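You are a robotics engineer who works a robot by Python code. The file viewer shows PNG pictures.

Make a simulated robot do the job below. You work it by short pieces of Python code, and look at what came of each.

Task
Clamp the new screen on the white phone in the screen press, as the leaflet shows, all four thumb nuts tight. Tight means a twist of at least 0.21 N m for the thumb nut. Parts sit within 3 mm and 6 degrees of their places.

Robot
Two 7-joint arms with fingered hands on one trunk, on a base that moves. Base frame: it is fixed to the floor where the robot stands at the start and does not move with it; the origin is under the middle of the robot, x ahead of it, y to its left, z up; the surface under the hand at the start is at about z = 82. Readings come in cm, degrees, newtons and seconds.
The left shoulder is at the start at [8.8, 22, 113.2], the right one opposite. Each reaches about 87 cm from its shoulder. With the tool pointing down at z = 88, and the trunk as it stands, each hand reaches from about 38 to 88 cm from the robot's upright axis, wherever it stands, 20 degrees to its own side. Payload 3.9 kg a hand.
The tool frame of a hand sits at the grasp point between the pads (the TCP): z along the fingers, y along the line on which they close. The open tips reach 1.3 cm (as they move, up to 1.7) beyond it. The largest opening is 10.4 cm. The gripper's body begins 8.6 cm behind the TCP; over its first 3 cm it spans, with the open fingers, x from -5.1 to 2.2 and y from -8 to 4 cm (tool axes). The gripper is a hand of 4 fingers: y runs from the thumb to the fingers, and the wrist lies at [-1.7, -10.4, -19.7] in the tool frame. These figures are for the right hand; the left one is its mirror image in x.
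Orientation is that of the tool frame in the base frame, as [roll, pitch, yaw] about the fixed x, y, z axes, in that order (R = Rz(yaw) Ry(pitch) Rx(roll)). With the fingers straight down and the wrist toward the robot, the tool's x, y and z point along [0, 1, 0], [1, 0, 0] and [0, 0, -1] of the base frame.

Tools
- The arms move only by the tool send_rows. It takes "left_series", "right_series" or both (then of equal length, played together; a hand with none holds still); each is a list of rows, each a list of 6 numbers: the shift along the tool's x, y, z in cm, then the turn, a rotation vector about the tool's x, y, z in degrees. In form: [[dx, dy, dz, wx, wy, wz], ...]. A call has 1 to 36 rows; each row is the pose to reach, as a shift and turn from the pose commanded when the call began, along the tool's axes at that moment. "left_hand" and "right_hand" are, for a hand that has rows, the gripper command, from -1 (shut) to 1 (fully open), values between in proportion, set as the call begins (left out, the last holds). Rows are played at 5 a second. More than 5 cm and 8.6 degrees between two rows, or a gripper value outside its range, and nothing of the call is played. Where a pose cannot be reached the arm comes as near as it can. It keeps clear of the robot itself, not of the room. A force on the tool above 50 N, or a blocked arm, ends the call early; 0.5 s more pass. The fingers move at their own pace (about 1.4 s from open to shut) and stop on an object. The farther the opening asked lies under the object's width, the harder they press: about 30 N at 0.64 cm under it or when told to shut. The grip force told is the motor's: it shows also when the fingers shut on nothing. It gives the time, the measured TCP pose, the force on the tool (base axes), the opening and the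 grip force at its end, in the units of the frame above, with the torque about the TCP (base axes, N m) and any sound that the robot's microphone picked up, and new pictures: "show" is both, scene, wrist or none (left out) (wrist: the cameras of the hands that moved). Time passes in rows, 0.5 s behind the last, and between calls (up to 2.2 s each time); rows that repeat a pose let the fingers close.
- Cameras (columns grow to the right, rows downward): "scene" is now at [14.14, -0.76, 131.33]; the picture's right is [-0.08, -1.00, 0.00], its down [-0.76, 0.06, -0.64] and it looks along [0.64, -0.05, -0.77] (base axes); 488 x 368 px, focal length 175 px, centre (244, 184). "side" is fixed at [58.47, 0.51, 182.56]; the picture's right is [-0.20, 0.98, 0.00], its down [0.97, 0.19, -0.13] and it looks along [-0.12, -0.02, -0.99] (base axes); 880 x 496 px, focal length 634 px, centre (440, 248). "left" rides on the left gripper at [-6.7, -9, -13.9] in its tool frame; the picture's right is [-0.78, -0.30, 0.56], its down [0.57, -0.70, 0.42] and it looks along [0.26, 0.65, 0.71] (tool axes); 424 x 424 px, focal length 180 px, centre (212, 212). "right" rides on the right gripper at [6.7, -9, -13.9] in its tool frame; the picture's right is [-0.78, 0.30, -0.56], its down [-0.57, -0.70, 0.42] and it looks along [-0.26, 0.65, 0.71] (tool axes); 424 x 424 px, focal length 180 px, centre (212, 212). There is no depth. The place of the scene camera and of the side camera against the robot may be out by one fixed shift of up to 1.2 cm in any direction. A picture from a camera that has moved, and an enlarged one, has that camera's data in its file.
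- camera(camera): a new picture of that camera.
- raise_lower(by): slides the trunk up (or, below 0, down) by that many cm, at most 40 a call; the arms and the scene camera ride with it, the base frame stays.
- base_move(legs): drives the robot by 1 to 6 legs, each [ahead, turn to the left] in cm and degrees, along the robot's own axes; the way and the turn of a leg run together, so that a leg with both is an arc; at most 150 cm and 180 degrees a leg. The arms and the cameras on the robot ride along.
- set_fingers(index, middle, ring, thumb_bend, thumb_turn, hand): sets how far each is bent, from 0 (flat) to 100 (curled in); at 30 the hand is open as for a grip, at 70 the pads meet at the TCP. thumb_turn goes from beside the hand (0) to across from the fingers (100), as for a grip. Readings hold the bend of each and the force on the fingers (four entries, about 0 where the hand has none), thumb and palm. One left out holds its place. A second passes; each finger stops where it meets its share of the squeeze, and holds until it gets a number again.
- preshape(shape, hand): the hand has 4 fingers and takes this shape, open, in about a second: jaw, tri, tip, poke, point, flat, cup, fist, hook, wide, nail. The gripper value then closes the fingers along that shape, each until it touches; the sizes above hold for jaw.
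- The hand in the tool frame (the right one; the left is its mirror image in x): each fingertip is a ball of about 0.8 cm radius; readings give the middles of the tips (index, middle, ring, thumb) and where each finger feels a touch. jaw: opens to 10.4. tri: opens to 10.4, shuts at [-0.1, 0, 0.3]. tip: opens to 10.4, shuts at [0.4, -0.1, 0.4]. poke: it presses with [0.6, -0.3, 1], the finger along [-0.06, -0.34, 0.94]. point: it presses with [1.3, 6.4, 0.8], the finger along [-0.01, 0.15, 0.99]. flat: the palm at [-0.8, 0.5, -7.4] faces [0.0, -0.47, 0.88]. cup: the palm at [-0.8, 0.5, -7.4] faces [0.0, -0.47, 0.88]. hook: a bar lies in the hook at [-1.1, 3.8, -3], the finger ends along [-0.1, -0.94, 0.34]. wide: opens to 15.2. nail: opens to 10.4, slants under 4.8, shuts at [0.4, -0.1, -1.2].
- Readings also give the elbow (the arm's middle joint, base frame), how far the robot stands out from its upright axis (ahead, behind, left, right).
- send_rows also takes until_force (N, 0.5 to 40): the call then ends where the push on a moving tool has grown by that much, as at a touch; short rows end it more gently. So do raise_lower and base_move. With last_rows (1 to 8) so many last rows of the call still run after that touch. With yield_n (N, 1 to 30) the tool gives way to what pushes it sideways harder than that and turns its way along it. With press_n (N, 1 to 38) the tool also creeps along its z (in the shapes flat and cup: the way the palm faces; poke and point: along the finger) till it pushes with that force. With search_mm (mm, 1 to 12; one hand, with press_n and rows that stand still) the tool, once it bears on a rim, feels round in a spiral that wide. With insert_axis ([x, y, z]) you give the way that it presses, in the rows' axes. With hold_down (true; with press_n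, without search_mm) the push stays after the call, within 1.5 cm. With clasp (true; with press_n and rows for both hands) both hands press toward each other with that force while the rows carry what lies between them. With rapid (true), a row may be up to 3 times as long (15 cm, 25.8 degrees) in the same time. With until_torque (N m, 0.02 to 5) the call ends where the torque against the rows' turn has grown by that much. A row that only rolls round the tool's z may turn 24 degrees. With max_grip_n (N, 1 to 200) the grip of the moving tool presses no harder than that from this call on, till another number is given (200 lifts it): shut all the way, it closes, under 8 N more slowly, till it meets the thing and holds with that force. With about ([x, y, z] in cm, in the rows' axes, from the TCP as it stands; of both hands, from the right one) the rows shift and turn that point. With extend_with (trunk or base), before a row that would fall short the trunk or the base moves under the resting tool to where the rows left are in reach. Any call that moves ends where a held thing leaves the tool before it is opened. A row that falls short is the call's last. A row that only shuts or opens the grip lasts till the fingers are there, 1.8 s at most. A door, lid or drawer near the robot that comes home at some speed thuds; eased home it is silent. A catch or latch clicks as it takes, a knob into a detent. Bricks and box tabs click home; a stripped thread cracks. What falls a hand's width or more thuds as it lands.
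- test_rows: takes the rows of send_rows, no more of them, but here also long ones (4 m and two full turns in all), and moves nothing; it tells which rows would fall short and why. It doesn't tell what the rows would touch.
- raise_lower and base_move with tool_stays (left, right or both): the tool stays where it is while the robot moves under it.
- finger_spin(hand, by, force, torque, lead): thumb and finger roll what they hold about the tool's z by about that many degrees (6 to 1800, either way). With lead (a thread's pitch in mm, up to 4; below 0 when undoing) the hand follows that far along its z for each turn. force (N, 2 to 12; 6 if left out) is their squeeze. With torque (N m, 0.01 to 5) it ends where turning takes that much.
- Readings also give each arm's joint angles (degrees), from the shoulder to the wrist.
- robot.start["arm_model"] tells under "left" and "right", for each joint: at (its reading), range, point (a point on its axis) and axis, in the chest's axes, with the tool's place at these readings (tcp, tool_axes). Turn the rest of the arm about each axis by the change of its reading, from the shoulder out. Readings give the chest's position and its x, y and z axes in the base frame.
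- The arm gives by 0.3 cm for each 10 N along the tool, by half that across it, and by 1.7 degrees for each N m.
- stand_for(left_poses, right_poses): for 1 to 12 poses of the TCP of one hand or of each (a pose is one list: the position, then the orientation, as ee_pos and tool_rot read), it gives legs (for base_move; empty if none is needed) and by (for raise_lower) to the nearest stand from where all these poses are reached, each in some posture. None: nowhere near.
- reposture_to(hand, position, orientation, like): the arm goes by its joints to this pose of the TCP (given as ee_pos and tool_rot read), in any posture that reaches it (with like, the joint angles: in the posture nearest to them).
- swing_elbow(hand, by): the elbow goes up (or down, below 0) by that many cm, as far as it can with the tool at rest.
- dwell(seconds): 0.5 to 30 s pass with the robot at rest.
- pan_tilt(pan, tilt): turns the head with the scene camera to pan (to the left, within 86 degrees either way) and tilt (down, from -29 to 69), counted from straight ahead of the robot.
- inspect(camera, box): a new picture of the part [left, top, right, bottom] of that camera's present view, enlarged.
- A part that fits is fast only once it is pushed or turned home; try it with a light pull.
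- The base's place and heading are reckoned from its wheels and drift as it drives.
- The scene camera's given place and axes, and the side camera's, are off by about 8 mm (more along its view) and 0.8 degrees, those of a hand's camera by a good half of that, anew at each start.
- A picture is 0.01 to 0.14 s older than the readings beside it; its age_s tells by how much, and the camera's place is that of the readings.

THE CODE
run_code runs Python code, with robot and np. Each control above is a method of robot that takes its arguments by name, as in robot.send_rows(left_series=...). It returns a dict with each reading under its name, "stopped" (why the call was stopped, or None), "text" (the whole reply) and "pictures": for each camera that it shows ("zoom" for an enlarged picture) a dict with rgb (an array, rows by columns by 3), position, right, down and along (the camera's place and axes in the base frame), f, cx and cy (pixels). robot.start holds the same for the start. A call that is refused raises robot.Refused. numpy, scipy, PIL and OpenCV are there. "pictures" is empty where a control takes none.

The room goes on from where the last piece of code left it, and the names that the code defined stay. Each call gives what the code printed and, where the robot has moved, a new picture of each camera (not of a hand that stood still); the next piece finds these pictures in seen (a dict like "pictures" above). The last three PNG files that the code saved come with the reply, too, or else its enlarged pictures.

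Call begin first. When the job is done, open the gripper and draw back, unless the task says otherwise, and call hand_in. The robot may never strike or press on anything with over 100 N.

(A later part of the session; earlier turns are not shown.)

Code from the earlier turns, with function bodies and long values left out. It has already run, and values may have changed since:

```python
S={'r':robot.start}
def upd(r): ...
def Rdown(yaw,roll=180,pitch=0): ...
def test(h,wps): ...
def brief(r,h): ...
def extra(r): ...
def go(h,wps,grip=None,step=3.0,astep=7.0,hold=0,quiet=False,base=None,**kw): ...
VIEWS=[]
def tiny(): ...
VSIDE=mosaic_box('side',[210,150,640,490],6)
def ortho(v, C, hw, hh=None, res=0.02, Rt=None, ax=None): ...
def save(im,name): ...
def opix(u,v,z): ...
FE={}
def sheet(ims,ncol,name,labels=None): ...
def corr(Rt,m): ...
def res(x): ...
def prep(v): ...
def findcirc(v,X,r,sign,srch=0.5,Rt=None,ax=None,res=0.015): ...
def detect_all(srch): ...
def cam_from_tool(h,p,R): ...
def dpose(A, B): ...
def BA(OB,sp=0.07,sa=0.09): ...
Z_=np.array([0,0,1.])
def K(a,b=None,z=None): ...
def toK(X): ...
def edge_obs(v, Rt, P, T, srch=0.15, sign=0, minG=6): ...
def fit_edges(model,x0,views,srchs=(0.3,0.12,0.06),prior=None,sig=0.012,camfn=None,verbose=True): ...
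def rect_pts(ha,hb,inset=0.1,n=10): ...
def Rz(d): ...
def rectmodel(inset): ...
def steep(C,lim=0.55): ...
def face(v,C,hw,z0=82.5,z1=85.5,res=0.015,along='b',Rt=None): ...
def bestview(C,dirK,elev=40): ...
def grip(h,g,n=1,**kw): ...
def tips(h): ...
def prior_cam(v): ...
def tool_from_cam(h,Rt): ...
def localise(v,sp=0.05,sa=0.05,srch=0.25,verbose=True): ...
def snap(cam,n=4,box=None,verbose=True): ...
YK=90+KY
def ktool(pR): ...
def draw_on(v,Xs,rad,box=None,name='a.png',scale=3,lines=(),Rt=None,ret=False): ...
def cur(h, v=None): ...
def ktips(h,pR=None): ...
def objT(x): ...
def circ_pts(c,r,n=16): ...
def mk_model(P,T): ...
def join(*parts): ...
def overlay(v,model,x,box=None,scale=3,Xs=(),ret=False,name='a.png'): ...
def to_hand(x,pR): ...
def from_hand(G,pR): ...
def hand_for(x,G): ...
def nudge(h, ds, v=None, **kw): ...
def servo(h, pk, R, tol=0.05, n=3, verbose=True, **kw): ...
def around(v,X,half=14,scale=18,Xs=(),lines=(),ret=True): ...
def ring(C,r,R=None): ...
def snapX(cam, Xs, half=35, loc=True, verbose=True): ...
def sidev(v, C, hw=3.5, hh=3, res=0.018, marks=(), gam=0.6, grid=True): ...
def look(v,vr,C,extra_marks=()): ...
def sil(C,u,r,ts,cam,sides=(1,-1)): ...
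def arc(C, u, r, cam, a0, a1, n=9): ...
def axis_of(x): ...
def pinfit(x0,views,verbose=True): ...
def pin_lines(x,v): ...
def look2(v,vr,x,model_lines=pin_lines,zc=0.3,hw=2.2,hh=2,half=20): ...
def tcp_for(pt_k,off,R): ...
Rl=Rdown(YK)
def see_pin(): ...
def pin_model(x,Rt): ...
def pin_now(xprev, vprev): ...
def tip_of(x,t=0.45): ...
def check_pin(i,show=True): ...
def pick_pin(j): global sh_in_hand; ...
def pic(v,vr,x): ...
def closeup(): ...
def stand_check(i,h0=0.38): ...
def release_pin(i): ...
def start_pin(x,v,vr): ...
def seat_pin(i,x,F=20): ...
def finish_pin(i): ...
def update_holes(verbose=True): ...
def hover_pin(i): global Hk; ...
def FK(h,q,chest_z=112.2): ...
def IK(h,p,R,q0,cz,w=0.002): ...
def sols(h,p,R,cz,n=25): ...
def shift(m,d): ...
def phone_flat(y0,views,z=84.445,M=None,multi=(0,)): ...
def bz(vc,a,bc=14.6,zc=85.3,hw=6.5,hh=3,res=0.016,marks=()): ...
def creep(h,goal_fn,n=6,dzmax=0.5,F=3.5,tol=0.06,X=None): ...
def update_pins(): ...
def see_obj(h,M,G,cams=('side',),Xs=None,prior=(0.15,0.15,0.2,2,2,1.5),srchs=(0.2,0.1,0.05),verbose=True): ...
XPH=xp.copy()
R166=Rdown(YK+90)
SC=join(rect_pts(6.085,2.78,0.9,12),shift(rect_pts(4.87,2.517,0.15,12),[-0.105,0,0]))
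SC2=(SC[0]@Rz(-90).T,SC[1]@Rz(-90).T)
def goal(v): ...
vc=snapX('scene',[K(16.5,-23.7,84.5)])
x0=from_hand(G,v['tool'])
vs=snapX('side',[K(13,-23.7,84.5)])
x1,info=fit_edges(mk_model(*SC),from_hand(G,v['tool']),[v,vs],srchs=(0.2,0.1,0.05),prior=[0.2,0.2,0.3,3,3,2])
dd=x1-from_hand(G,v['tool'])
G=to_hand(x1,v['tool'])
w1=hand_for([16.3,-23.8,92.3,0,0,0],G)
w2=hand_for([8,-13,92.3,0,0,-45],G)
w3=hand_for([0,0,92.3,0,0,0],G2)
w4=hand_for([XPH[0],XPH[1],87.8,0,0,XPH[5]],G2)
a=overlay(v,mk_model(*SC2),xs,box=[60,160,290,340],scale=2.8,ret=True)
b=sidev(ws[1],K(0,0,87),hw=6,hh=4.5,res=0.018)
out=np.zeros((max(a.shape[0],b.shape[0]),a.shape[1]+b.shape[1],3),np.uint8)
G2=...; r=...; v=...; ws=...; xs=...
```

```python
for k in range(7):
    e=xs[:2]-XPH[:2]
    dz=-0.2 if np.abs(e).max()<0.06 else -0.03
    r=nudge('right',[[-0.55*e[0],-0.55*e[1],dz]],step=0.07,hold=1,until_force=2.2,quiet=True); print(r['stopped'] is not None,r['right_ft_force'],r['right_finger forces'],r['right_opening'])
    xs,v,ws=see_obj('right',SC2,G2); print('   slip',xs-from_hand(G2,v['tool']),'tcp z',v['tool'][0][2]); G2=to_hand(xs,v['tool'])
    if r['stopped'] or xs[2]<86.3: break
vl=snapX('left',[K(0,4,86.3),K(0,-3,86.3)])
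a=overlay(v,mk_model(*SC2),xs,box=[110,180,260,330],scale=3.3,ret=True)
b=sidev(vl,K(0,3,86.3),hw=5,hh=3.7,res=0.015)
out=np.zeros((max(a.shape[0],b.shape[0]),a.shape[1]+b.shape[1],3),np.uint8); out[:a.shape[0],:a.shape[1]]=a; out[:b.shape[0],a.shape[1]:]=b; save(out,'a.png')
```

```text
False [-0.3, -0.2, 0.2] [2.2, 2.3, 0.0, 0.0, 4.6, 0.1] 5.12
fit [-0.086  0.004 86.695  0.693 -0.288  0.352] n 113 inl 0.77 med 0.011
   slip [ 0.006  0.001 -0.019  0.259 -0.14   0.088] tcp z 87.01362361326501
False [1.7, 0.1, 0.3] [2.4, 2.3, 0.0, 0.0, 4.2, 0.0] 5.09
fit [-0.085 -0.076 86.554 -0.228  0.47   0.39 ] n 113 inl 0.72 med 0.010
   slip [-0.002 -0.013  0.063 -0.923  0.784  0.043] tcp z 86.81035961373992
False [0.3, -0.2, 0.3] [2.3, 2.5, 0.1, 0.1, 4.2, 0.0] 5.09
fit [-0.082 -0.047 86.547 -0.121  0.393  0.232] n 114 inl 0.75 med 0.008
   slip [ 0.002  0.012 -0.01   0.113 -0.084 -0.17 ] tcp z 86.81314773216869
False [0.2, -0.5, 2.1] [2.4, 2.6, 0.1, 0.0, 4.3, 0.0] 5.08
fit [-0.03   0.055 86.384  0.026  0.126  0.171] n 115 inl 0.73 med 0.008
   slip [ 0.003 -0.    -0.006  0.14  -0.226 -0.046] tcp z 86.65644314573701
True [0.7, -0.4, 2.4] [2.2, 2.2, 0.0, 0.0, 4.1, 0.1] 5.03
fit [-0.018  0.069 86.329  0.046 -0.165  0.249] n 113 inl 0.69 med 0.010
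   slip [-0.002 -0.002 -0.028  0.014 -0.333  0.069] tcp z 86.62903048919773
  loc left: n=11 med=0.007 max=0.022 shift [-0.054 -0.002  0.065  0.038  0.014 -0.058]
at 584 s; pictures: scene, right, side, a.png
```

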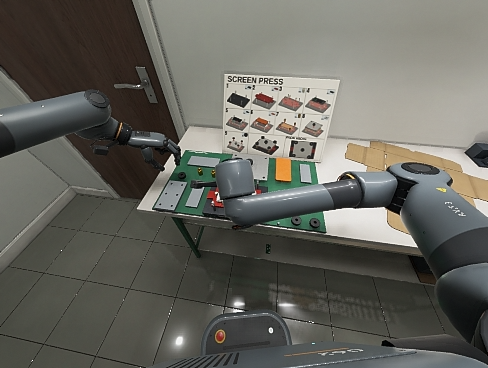

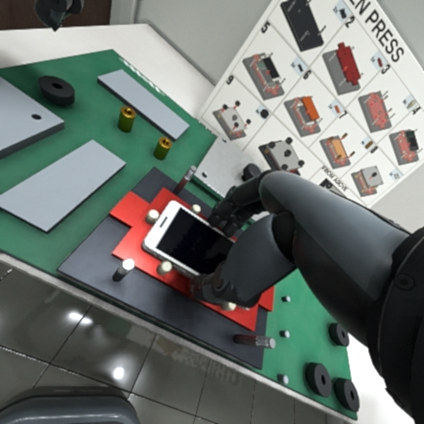

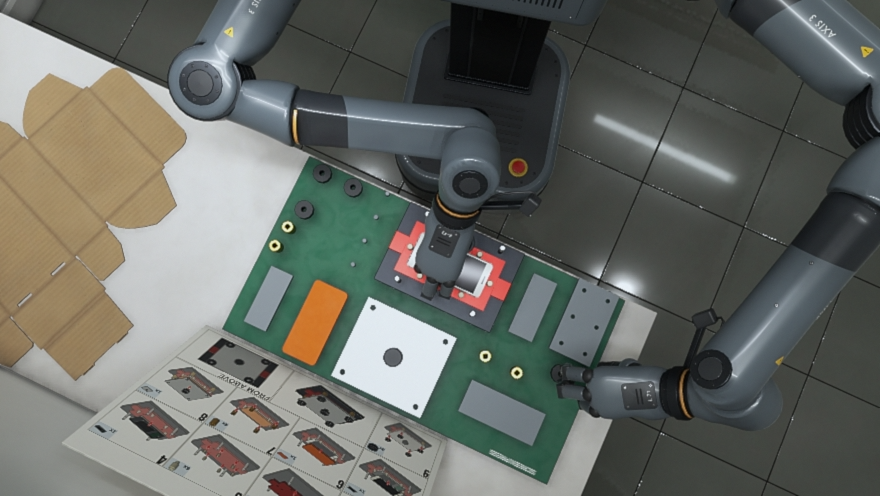

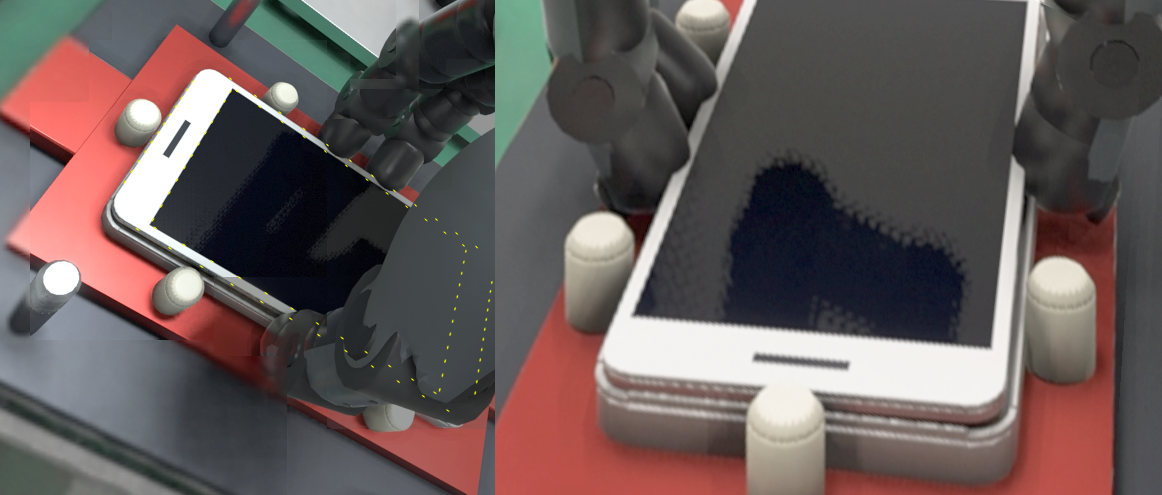

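```python
for k in range(4):
    e=xs[:2]-XPH[:2]
    if np.abs(e).max()<0.03: break
    r=nudge('right',[[-0.6*e[0],-0.6*e[1],0.02]],hold=2,quiet=True); print(r['right_ft_force'],r['right_finger forces'])
    xs,v,ws=see_obj('right',SC2,G2); G2=to_hand(xs,v['tool'])
r=grip('right',0.3,4); brief(r,'right'); extra(r)
r=nudge('right',[[0,0,1],[0,0,7]],step=0.8,hold=1,quiet=True)
r=go('right',[(K(-2,-13,94),Rl)],hold=2,quiet=True)
yp=update_pins()
v=snap('right'); vl=snapX('left',[K(0,4,86.3),K(0,-3,86.3)]); vs=snapX('side',[K(0,-4,86),K(0,4,86)])
xs,info=fit_edges(mk_model(*SC2),[xs[0],xs[1],86.2,0,0,0],[v,vl,vs],srchs=(0.2,0.1,0.05),prior=[0.2,0.2,0.3,3,3,2]); print(info)
a=ortho(vs,K(0,0,86.1),7.6,4.3,res=0.0125)[0]; save(a,'a.png')
sheet([sidev(vl,K(0,6.2,86),hw=4,hh=1.3,res=0.012),sidev(v,K(0,-6.2,86),hw=4,hh=1.3,res=0.012)],2,'b.png')
```

```text
[0.6, -0.3, 3.1] [2.1, 2.2, 0.0, 0.1, 4.1, 0.0]
fit [-0.013  0.068 86.325  0.004 -0.097  0.241] n 113 inl 0.75 med 0.010
[1.6, -1.2, 1.5] [2.7, 2.7, 0.0, 0.0, 3.7, 0.0]
fit [-0.051  0.054 86.365 -0.102 -0.168  0.07 ] n 113 inl 0.68 med 0.009
[0.0, 0.1, 1.8] [2.2, 2.1, 0.0, 0.0, 3.9, 0.0]
fit [-0.025 -0.005 86.341  0.438  0.489  0.032] n 111 inl 0.80 med 0.008
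t=587.6 right pos [48.92  0.11 86.59] rot [-179.8   -1.5   76.8] F [ 0.8 -0.4 -0.1] T [0.   0.   0.01] open 6.74 gf 0.1 stop: None
   >> right joints allow a turn about the tool's z of: [60.0, -270.0]
plate pose [-0.033 -0.01  -0.013] n 86 inl 0.95
  loc right: n=19 med=0.005 max=0.046 shift [ 0.052 -0.06   0.005 -0.013 -0.023  0.03 ]
  loc left: n=12 med=0.007 max=0.034 shift [-0.05   0.004  0.076  0.038  0.015 -0.047]
fit [-0.08  -0.019 86.129 -0.001 -0.394  0.291] n 261 inl 0.75 med 0.014
{'n': 261, 'inl': 0.7509578544061303, 'med': 0.013789804703404776, 'sd': array([0.002, 0.002, 0.003, 0.028, 0.08 , 0.028])}
at 591 s; pictures: scene, right, side, a.png, b.png
```

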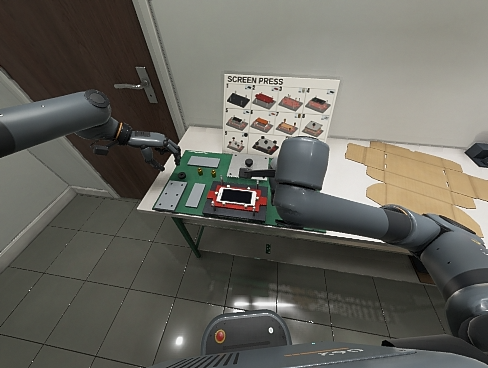

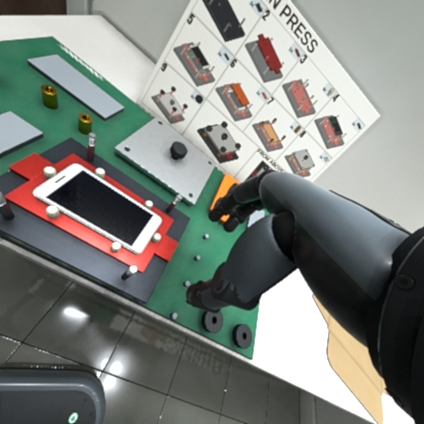

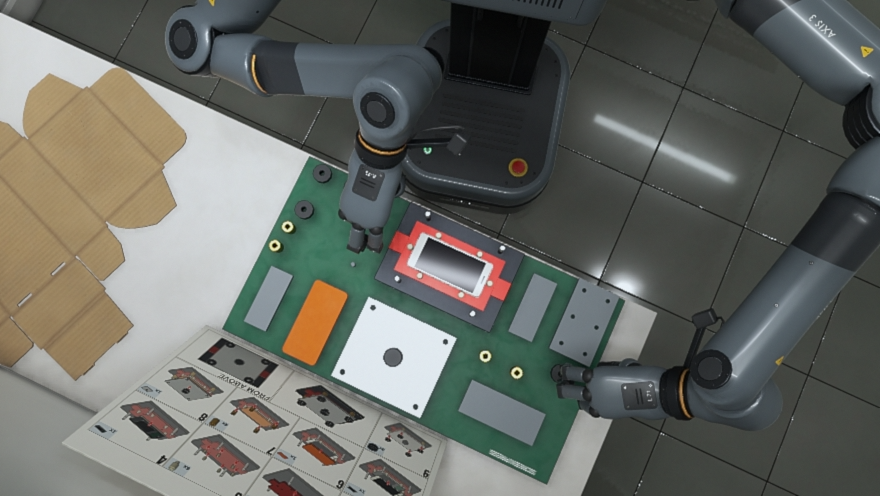

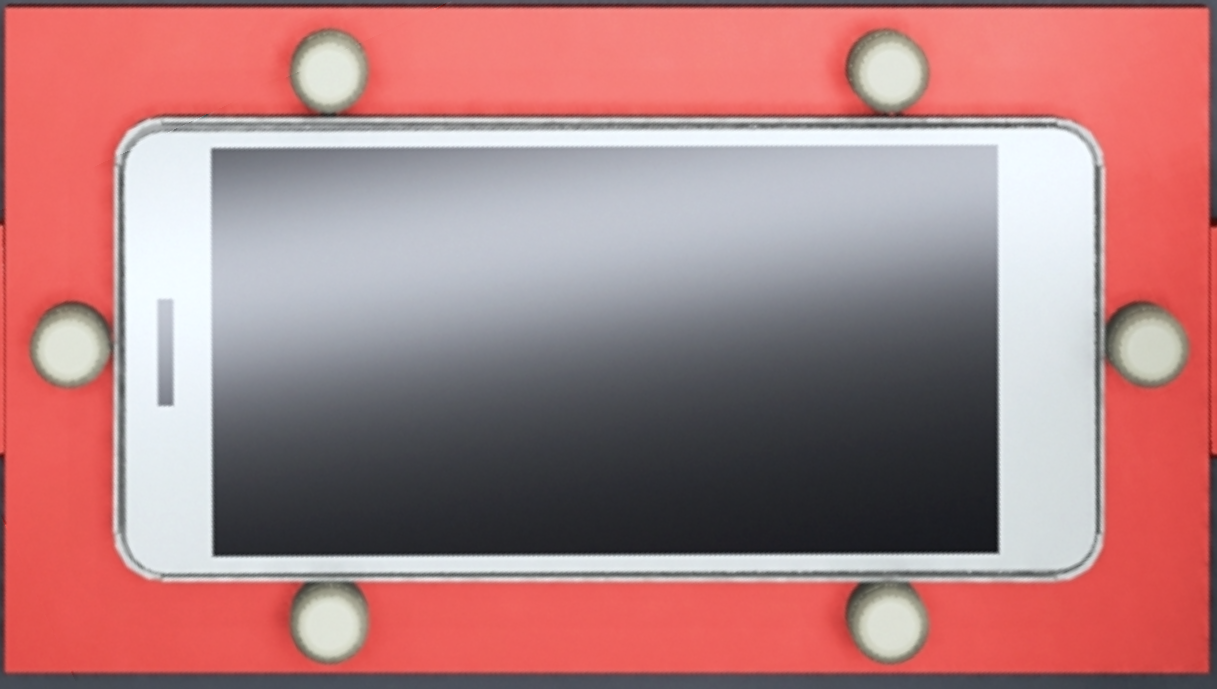

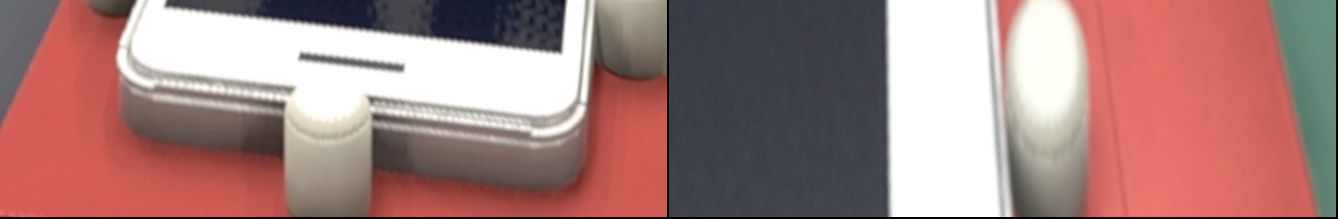

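```python
def dispmodel(x,Rt):
    R,t=objT(x); P,T=rect_pts(x[6],x[7],0.15,20); P=P+[0,0.105,0]
    return t+P@R.T,T@R.T
xd,info=fit_edges(dispmodel,np.r_[xs,2.517,4.87],[v,vl,vs],srchs=(0.12,0.06,0.04),prior=[0.2,0.2,0.3,3,3,2,0.05,0.05]); print(info)
R,t=objT(xd); print([np.round(toK(t+R@np.array([a,b,0]))[2],3) for a in (2.78,-2.78) for b in (6.08,-6.08)])
# closer, lower look along the near and far edges
r=go('right',[(K(4,-9,91),Rl)],hold=2,quiet=True)
v2=snap('right')
xd2,info=fit_edges(dispmodel,xd,[v,v2,vl,vs],srchs=(0.08,0.04),prior=[0.2,0.2,0.3,3,3,2,0.05,0.05])
R,t=objT(xd2); print([np.round(toK(t+R@np.array([a,b,0]))[2],3) for a in (2.78,-2.78) for b in (6.08,-6.08)])
vc=snapX('scene',[K(0,0,86)])
a=face(v,[-2.95,0],7,85.0,86.8,res=0.011); b=face(vl,[0,6.2],3.5,85.0,86.8,res=0.0055,along='a')
save(np.concatenate([a,b[:,:a.shape[1]] if b.shape[1]>=a.shape[1] else np.pad(b,((0,0),(0,a.shape[1]-b.shape[1]),(0,0)))],0),'a.png')
```

```text
fit [-0.077 -0.06  86.117  0.15   0.277  0.247  2.544  4.904] n 240 inl 1.00 med 0.006
{'n': 240, 'inl': 1.0, 'med': 0.006368187314557626, 'sd': array([0.001, 0.002, 0.002, 0.028, 0.08 , 0.023, 0.002, 0.002])}
[np.float64(86.119), np.float64(86.088), np.float64(86.146), np.float64(86.114)]
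  loc right: n=17 med=0.008 max=0.060 shift [-0.014  0.039 -0.002 -0.027 -0.011 -0.023]
fit [-0.078 -0.058 86.118  0.159  0.273  0.243  2.546  4.905] n 320 inl 1.00 med 0.005
[np.float64(86.122), np.float64(86.088), np.float64(86.148), np.float64(86.114)]
  loc scene: n=13 med=0.010 max=0.029 shift [-0.002  0.021 -0.002  0.009  0.007 -0.008]
at 593 s; pictures: scene, right, side, a.png
```

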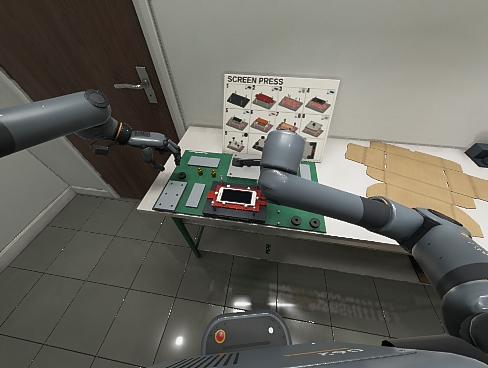

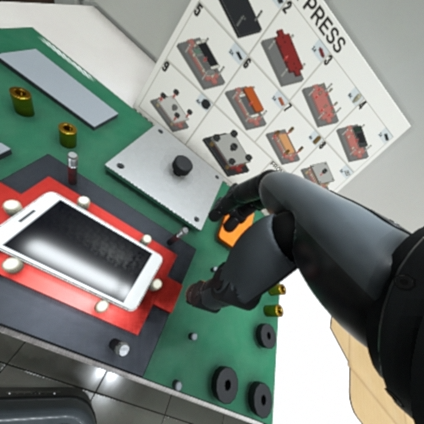

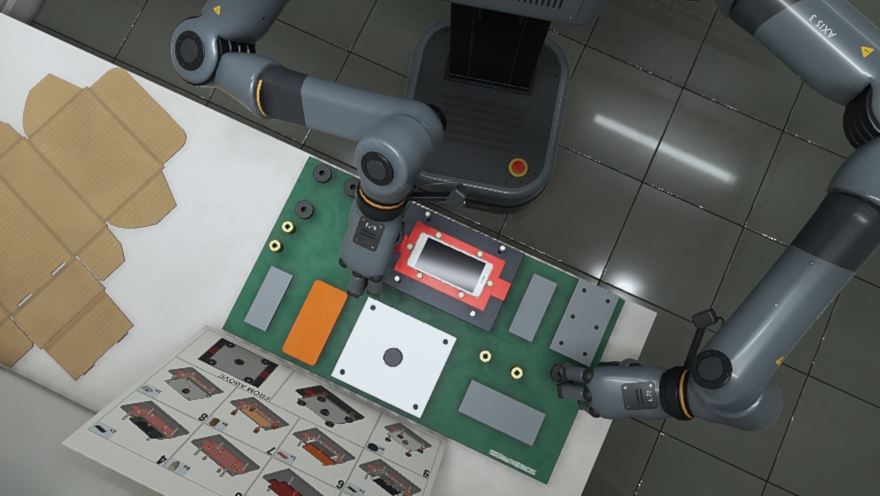

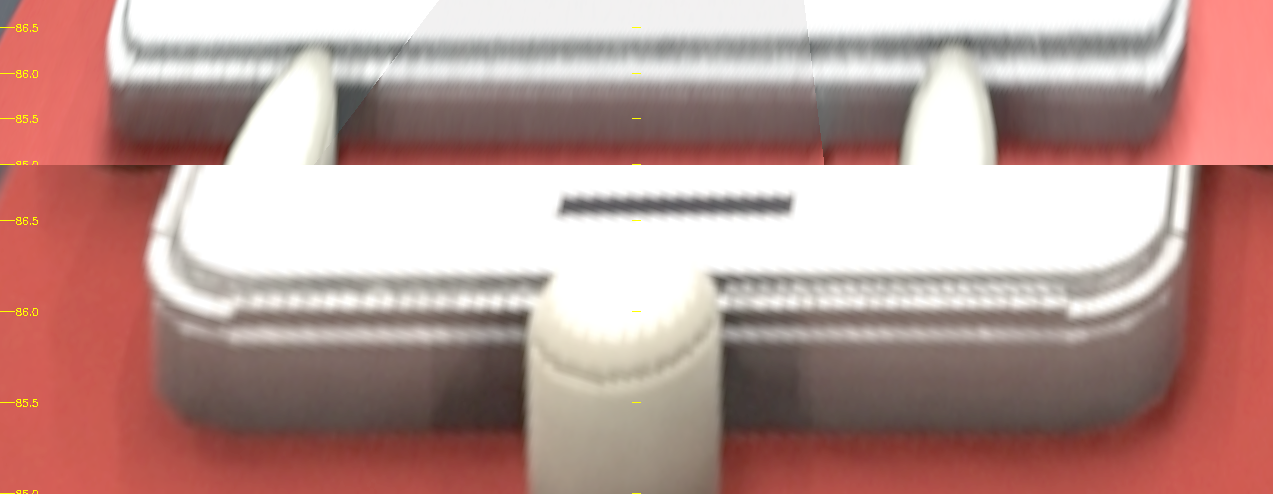

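```python
XSC=xd2[:6].copy()
PD=rect_pts(6.15,2.85,0.9,16); PD2=(PD[0]@Rz(-90).T,PD[1]@Rz(-90).T)
xq=np.array([16.704,-15.253,84.41,0,0,0])
wp=[(K(10,-12,93),Rdown(YK+45)),(K(16.7,-15.2,92),R166),(K(16.7,-15.2,86.6),R166)]
t=test('right',wp+[(K(16.7,-15.2,84.4),R166)]); print(t); assert t.startswith('every')
r=go('right',wp,grip=0.25,hold=3); print(tips('right'))
def goal(v):
    kt=ktips('right',v['tool']); return np.array([xq[0]-kt[[0,1,3,3],0].mean(),xq[1]+0.02-kt[[0,1,3,3],1].mean(),84.13-kt[[0,1,3],2].mean()])
v=creep('right',goal,n=9,F=2.5,tol=0.09,dzmax=0.7)
print(ktips('right',v['tool'])[[0,1,3]],ktool(v['tool']))
p,R=v['tool']; overlay(v,mk_model(*PD),xq,box=[120,170,290,310],scale=3,Xs=[p+R@t for t in tips('right')[[0,1,3]]])
```

```text
every row is in reach
right fingertips at the last pose, as now bent (base frame): [[61.4, -14.4, 84.1], [63.6, -14.9, 84.1], [64.3, -20.0, 90.0], [60.5, -22.8, 84.3]]
t=596.4 right pos [ 61.53 -18.65  86.88] rot [-179.9   -0.1  166.1] F [ 0.5  0.9 -0.2] T [ 0.02  0.   -0.03] open 6.46 gf 0.1 stop: None
   >> right joints allow a turn about the tool's z of: [190.0, -130.0]
[[ 0.97  3.96  0.47]
 [-1.17  4.    0.33]
 [-2.96 -0.75 -5.42]
 [ 0.05 -4.2   0.3 ]]
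  d [ 0.223  0.022 -2.411] n 8 F [0.5, 0.9, -0.2] [0.0, 0.0, 0.1, 0.0, 0.0, 0.0]
  d [-0.003  0.017 -2.405] n 12 F [0.0, -0.6, 0.0] [0.1, 0.1, 0.0, 0.1, 0.0, 0.0]
  d [-0.076  0.106 -1.562] n 9 F [0.0, -0.1, -0.3] [0.0, 0.1, 0.0, 0.0, 0.1, 0.0]
  d [ 0.027  0.005 -1.542] n 11 F [0.4, -0.1, 0.8] [0.0, 0.0, 0.1, 0.0, 0.0, 0.1]
  d [ 0.003 -0.096 -0.999] n 10 F [-0.5, 0.3, -1.0] [0.0, 0.0, 0.0, 0.0, 0.0, 0.1]
  d [-0.038  0.027 -0.335] n 7 F [0.1, -0.6, -0.4] [0.0, 0.1, 0.0, 0.0, 0.0, 0.1]
  d [-0.01   0.085 -0.064] n 8 F [-0.2, -0.3, 0.5] [0.0, 0.0, 0.0, 0.1, 0.1, 0.0]
[[ 15.738 -11.244  84.09 ]
 [ 17.879 -11.214  84.224]
 [ 16.619 -19.408  84.267]] (array([ 16.69 , -15.208,  84.562]), array([ 0.07 ,  0.173, 89.723]))
at 604 s; pictures: scene, right, side, a.png
```

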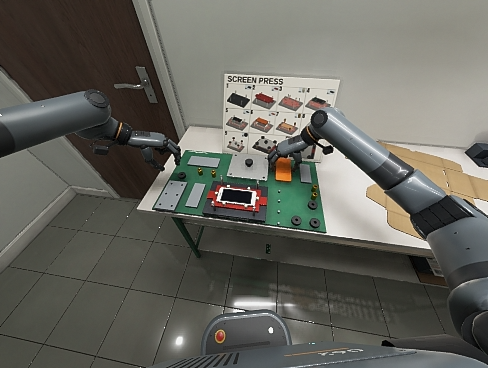

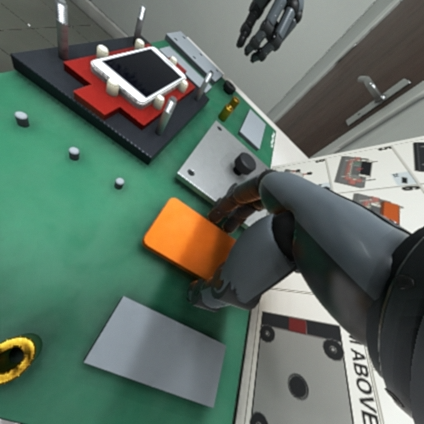

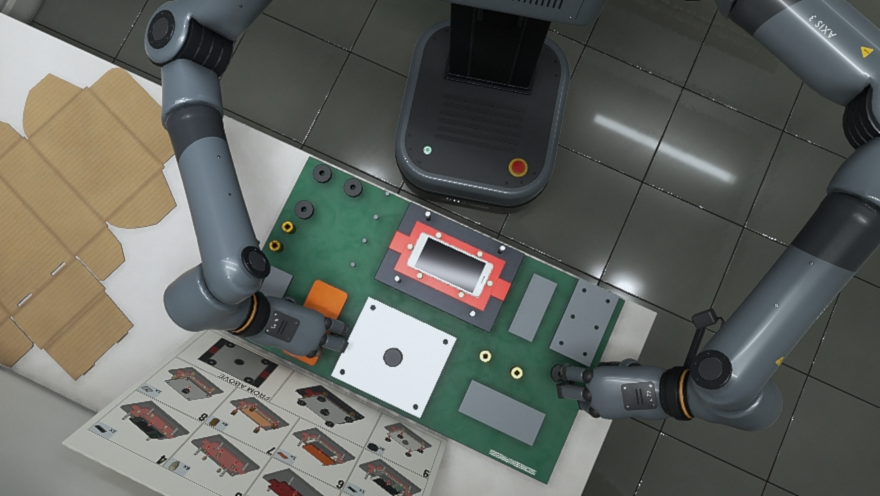

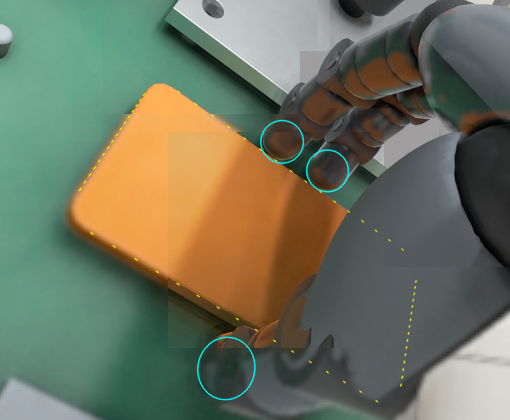

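```python
r=nudge('right',[[0,0.04,-0.06]],hold=1,quiet=True)
r=grip('right',-1,6,max_grip_n=6); brief(r,'right'); print(r['right_finger forces'],r.get('right_mean force'))
v=snap('right'); vs=snapX('side',[K(13,-15.2,84.5)])
xq=phone_flat(xq[[0,1,5]],[v,vs],z=84.41,M=PD)
G=to_hand(xq,v['tool']); print(G[1],ktips('right',v['tool'])[[0,1,3]])
r=nudge('right',[[0,0,0.8]],step=0.15,hold=5,quiet=True); print(r['right_finger forces'],r.get('right_mean force'))
v=snap('right'); vs=snapX('side',[K(13,-15.2,84.5)])
x0=from_hand(G,v['tool']); print(x0)
xq,info=fit_edges(mk_model(*PD),x0,[v,vs],srchs=(0.2,0.1,0.05),prior=[0.1,0.1,0.15,1.5,1.5,2])
assert abs(xq[2]-x0[2])<0.12 and info['inl']>0.6 and info['n']>30
G2=(G[0]@Rz(90),G[1])
w1=hand_for([16.5,-15.2,92.5,0,0,0],G); w2=hand_for([8,-8,92.5,0,0,-45],G); w3=hand_for([0,0,92.5,0,0,0],G2)
r=go('right',[w1,w2,w3],base=v['tool'],step=1.3,astep=4.5,hold=1); print(r['right_finger forces'],r['right_joint angles'])
if r['right_joint angles'][5]<-106: r=upd(robot.swing_elbow(hand='right',by=8)); print(r['right_joint angles'])
w4=hand_for([yp[0],yp[1],88.2,0,0,yp[2]],G2)
r=go('right',[w4],base=cur('right'),step=0.9,hold=2)
xq,v,ws=see_obj('right',PD2,G2,cams=('side','left'),srchs=(0.25,0.1,0.05)); print(from_hand(G2,v['tool']))
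a=overlay(v,mk_model(*PD2),xq,box=[60,160,290,340],scale=2.5,ret=True)
b=sidev(ws[1],K(0,0,87),hw=6,hh=4.5,res=0.02,marks=[np.array([p-0.04*t,p+0.04*t]) for p,t in zip(*mk_model(*PD2)(xq,None))])
out=np.zeros((max(a.shape[0],b.shape[0]),a.shape[1]+b.shape[1],3),np.uint8); out[:a.shape[0],:a.shape[1]]=a; out[:b.shape[0],a.shape[1]:]=b; save(out,'a.png')
```

```text
t=606.3 right pos [ 61.62 -18.59  84.45] rot [-179.9   -0.1  166.1] F [-0.5  0.  -0.1] T [ 0.02 -0.04 -0.04] open 5.25 gf 6.1 stop: None
[2.4, 3.0, 0.1, 0.0, 5.4, 0.0] [0.0, 0.09, 0.13]
  loc right: n=11 med=0.008 max=0.018 shift [-0.07  -0.042 -0.054 -0.008  0.001 -0.046]
fit [ 16.725 -15.261  -0.072] n 84 inl 0.93 med 0.006
[-0.073 -0.091  0.079] [[ 15.626 -11.796  84.075]
 [ 17.786 -11.775  84.101]
 [ 16.626 -18.72   84.175]]
[2.6, 3.0, 0.0, 0.0, 5.6, 0.0] [0.33, 0.3, -0.61]
  loc right: n=10 med=0.008 max=0.017 shift [-0.016 -0.04  -0.008 -0.028  0.012 -0.033]
[ 16.771 -15.244  85.179   0.018   0.042  -0.102]
fit [ 16.756 -15.24   85.205  -0.195   1.477  -0.45 ] n 83 inl 0.93 med 0.003
t=614.7 right pos [49.   -0.14 92.3 ] rot [-180.     0.    76.4] F [ 0.3  0.1 -0.6] T [-0.01  0.01 -0.01] open 5.24 gf 5.9 stop: None
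   >> right joints allow a turn about the tool's z of: [60.0, -270.0]
[2.3, 3.2, 0.1, 0.0, 5.5, 0.0] [51.9, 30.3, -57.7, 124.6, 25.9, -114.5, 90.8]
[67.2, 41.5, -69.0, 127.5, 41.4, -105.4, 104.3]
t=617.1 right pos [48.99  0.37 88.45] rot [-179.9    0.    75.8] F [ 0.4  0.4 -0.5] T [-0.03 -0.03 -0.02] open 5.24 gf 6.5 stop: None
   >> right joints allow a turn about the tool's z of: [60.0, -270.0]
fit [ 0.079  0.208 88.329  0.742 -0.015 -0.549] n 147 inl 0.87 med 0.006
[ 0.072  0.208 88.323 -0.012 -0.059 -0.296]
at 617 s; pictures: scene, right, side, a.png
```

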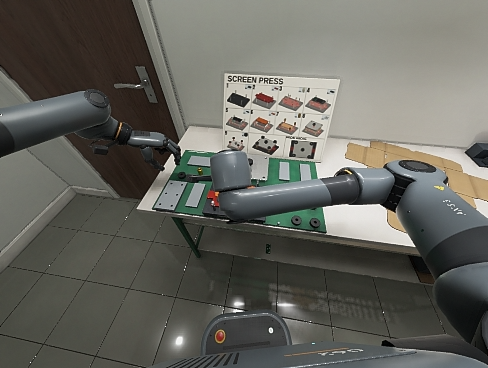

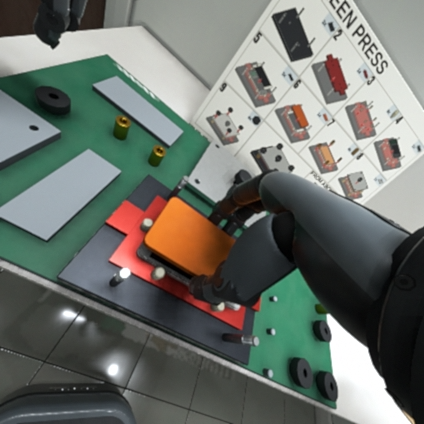

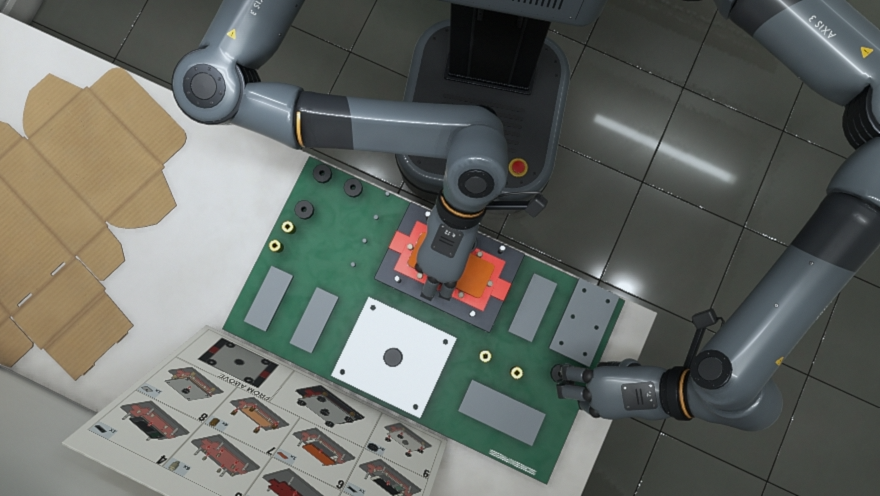

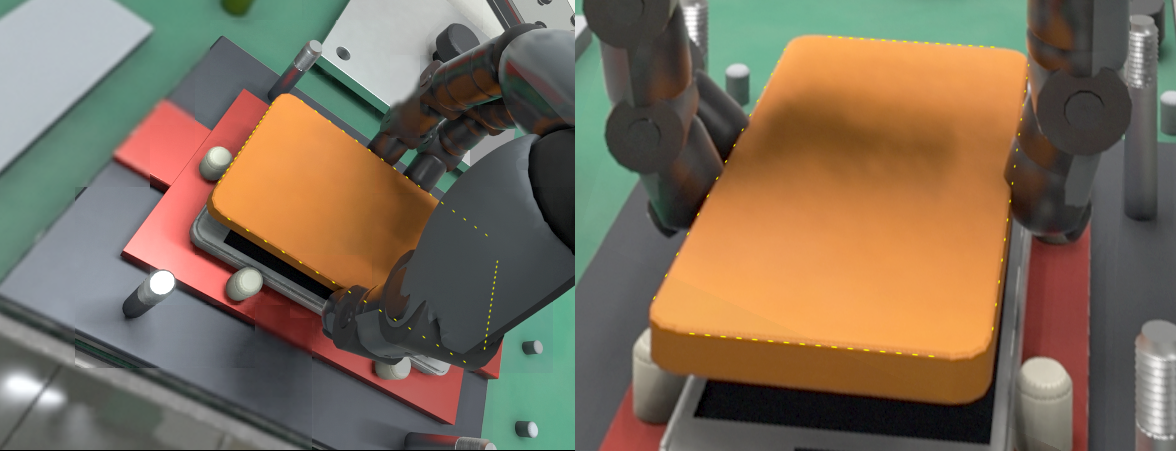

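```python
G2=to_hand(xq,v['tool'])
w=hand_for([yp[0],yp[1],87.8,0.3,0,yp[2]],G2)
r=go('right',[w],base=v['tool'],hold=2,quiet=True)
xq,v,ws=see_obj('right',PD2,G2); G2=to_hand(xq,v['tool'])
for k in range(12):
    e=xq[:2]-yp[:2]
    dz=-0.25 if np.abs(e).max()<0.08 else (-0.1 if xq[2]>87.55 else -0.02)
    r=nudge('right',[[-0.55*e[0],-0.55*e[1],dz]],step=0.08,hold=1,until_force=2.5,quiet=True); print(r['stopped'] is not None,r['right_ft_force'])
    xq,v,ws=see_obj('right',PD2,G2); G2=to_hand(xq,v['tool'])
    if r['stopped'] or xq[2]<86.92: break
assert xq[2]<87.02 and np.abs(xq[:2]-yp[:2]).max()<0.12
r=grip('right',0.3,4); brief(r,'right'); extra(r)
r=nudge('right',[[0,0,1],[0,0,6.5]],step=0.8,hold=1,quiet=True)
r=go('right',[(K(0,-13,94),Rl)],hold=2,quiet=True)
v=snap('right'); vl=snapX('left',[K(0,4,86.3),K(0,-3,86.3)]); vs=snapX('side',[K(0,-4,86),K(0,4,86)])
xq,info=fit_edges(mk_model(*PD2),[xq[0],xq[1],86.88,0,0,xq[5]],[v,vl,vs],srchs=(0.15,0.08,0.05),prior=[0.2,0.2,0.3,3,3,2]); print(info)
save(ortho(vs,K(0,0,86.6),7.6,4.3,res=0.02)[0],'a.png')
save(face(vl,[0,6.15],3.5,85.0,87.3,res=0.008,along='a'),'b.png')
```

```text
fit [-0.127  0.053 87.769  1.475 -0.434  0.38 ] n 88 inl 0.92 med 0.004
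False [0.3, -0.4, -0.8]
fit [-0.024  0.076 87.61   1.389 -0.412  0.445] n 89 inl 0.93 med 0.005
False [0.5, 0.3, -0.9]
fit [-0.069 -0.1   87.546  1.138 -0.331  0.446] n 87 inl 0.92 med 0.007
False [-0.5, -0.1, 0.2]
fit [-0.025 -0.121 87.537  1.19  -0.299  0.431] n 87 inl 0.92 med 0.007
False [-0.1, -0.2, -0.7]
fit [-0.018 -0.005 87.492  1.362 -0.336  0.424] n 88 inl 0.93 med 0.005
False [-0.1, 0.5, -1.6]
fit [ 0.053  0.023 87.374  1.366 -0.381  0.468] n 88 inl 0.93 med 0.005
False [0.6, 0.2, -0.5]
fit [-0.043  0.022 87.333  1.31  -0.351  0.492] n 87 inl 0.92 med 0.005
False [0.4, 0.1, 0.2]
fit [-0.071  0.036 87.031  1.367 -0.333  0.506] n 88 inl 0.90 med 0.006
False [-0.3, -0.1, -0.1]
fit [-0.031  0.024 86.827  1.404 -0.381  0.397] n 89 inl 0.88 med 0.006
t=626.6 right pos [49.03  0.19 87.04] rot [179.9   0.5  76.9] F [-0.1 -0.9 -0.2] T [ 0.03  0.03 -0.01] open 6.69 gf 0.0 stop: None
   >> right joints allow a turn about the tool's z of: [60.0, -270.0]
  loc right: n=19 med=0.010 max=0.052 shift [-0.01  -0.025 -0.05   0.037 -0.023 -0.005]
  loc left: n=14 med=0.016 max=0.033 shift [-0.053 -0.018  0.053  0.022  0.011 -0.024]
fit [-0.058  0.012 86.861 -0.071  0.859  0.794] n 192 inl 0.83 med 0.009
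{'n': 192, 'inl': 0.8333333333333334, 'med': 0.009252334560828296, 'sd': array([0.002, 0.002, 0.003, 0.032, 0.081, 0.026])}
at 631 s; pictures: scene, right, side, a.png, b.png
```

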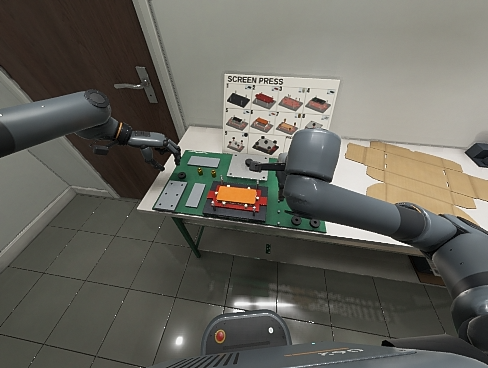

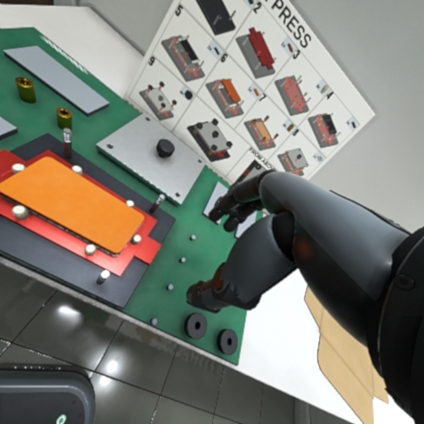

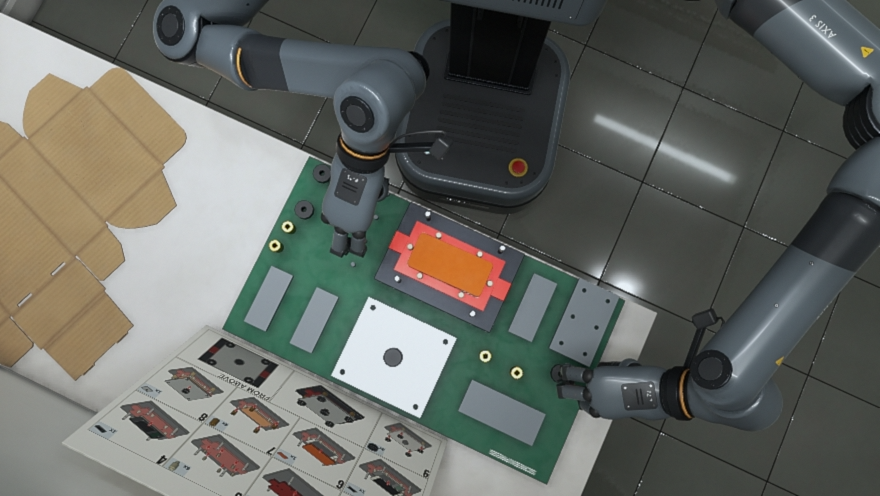

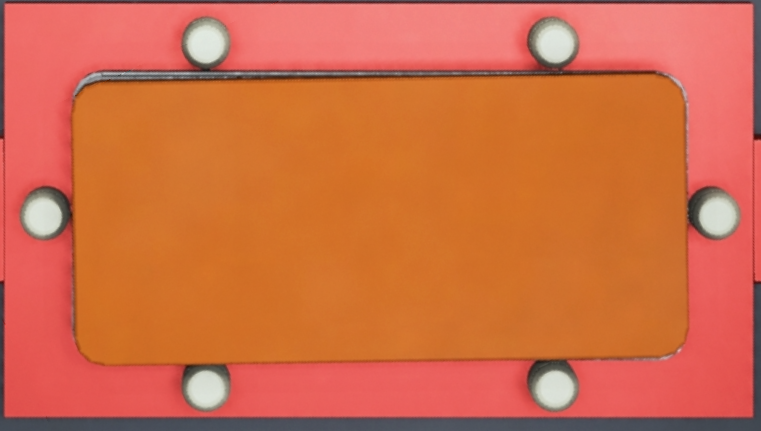

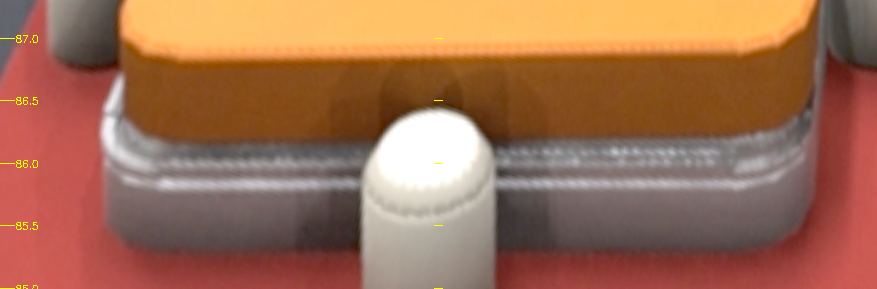

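```python
XPAD=xq.copy()
ST=[toK(FE[f'st{i}']['X']) for i in range(4)]
for i in (1,3): print(test('right',[(K(5,-25,93),R166),(K(ST[i][0],ST[i][1],93),R166),(K(ST[i][0],ST[i][1],86.6),R166)]).split('\n')[0])
upd(robot.preshape(shape='tip',hand='right'))
vs=snapX('side',[K(7,-26,85.3),K(10,13,85.3)])
def cyl_model(r,H,ri=None,full=False):
    def m(x,Rt):
        # x: centre of the bottom face (kit), lean toward a and b
        C=K(x[:3]); u=axis_of(x); cam=Rt[1]
        parts=[sil(C,u,r,np.linspace(0.1,H-0.15,10),cam),arc(C,u,r,cam,-75,75,14),arc(C+H*u,u,r,cam,105,255,12)]
        if ri: parts.append(arc(C+H*u,u,ri,cam,-170,170,10))
        return join(*parts)
    return m
SPM=cyl_model(0.85,2.5)
SP={}
for j in range(4):
    X=toK(FE[f'sp{j}']['X']); ws=[w for w in steep([X[0],X[1],84],0.35)]
    x,info=fit_edges(lambda y,Rt:cyl_model(y[4],y[3])(np.r_[y[:3],0,0],Rt),[X[0],X[1],82.84,2.5,0.85],ws,srchs=(0.15,0.08,0.05)); SP[j]=x
def studm(y,Rt):
    C=K(y[0],y[1],84.44); return sil(C,Z_,y[2],np.linspace(y[3],y[4],10),Rt[1])
for lo,hi in ((0.5,2.3),(3.3,4.2)):
    x,info=fit_edges(lambda y,Rt:studm(np.r_[y,lo,hi],Rt),[5.4,-6.2,0.38],steep([5.4,-6.2,86],0.35),srchs=(0.1,0.05))
ims=[ortho(VSIDE,FE[f'sp{j}']['X'],1.2,res=0.008)[0] for j in (1,0)]+[ortho(v,FE[f'sp{j}']['X'],1.2,res=0.008)[0] for v,j in ((VIEWS[3],1),(VIEWS[14],2))]
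sheet(ims,4,'a.png')
```

```text
every row is in reach
every row is in reach
fit [10.538 16.118 82.856  2.547  0.828] n 780 inl 0.82 med 0.008
fit [10.283 10.739 82.855  2.516  0.83 ] n 955 inl 0.82 med 0.008
fit [  8.619 -26.073  82.867   2.494   0.829] n 490 inl 0.79 med 0.008
fit [  5.127 -25.607  82.852   2.496   0.83 ] n 466 inl 0.82 med 0.009
fit [ 5.397 -6.196  0.382] n 377 inl 0.98 med 0.004
fit [ 5.405 -6.203  0.394] n 346 inl 0.86 med 0.007
at 632 s; pictures: scene, right, side, a.png
```

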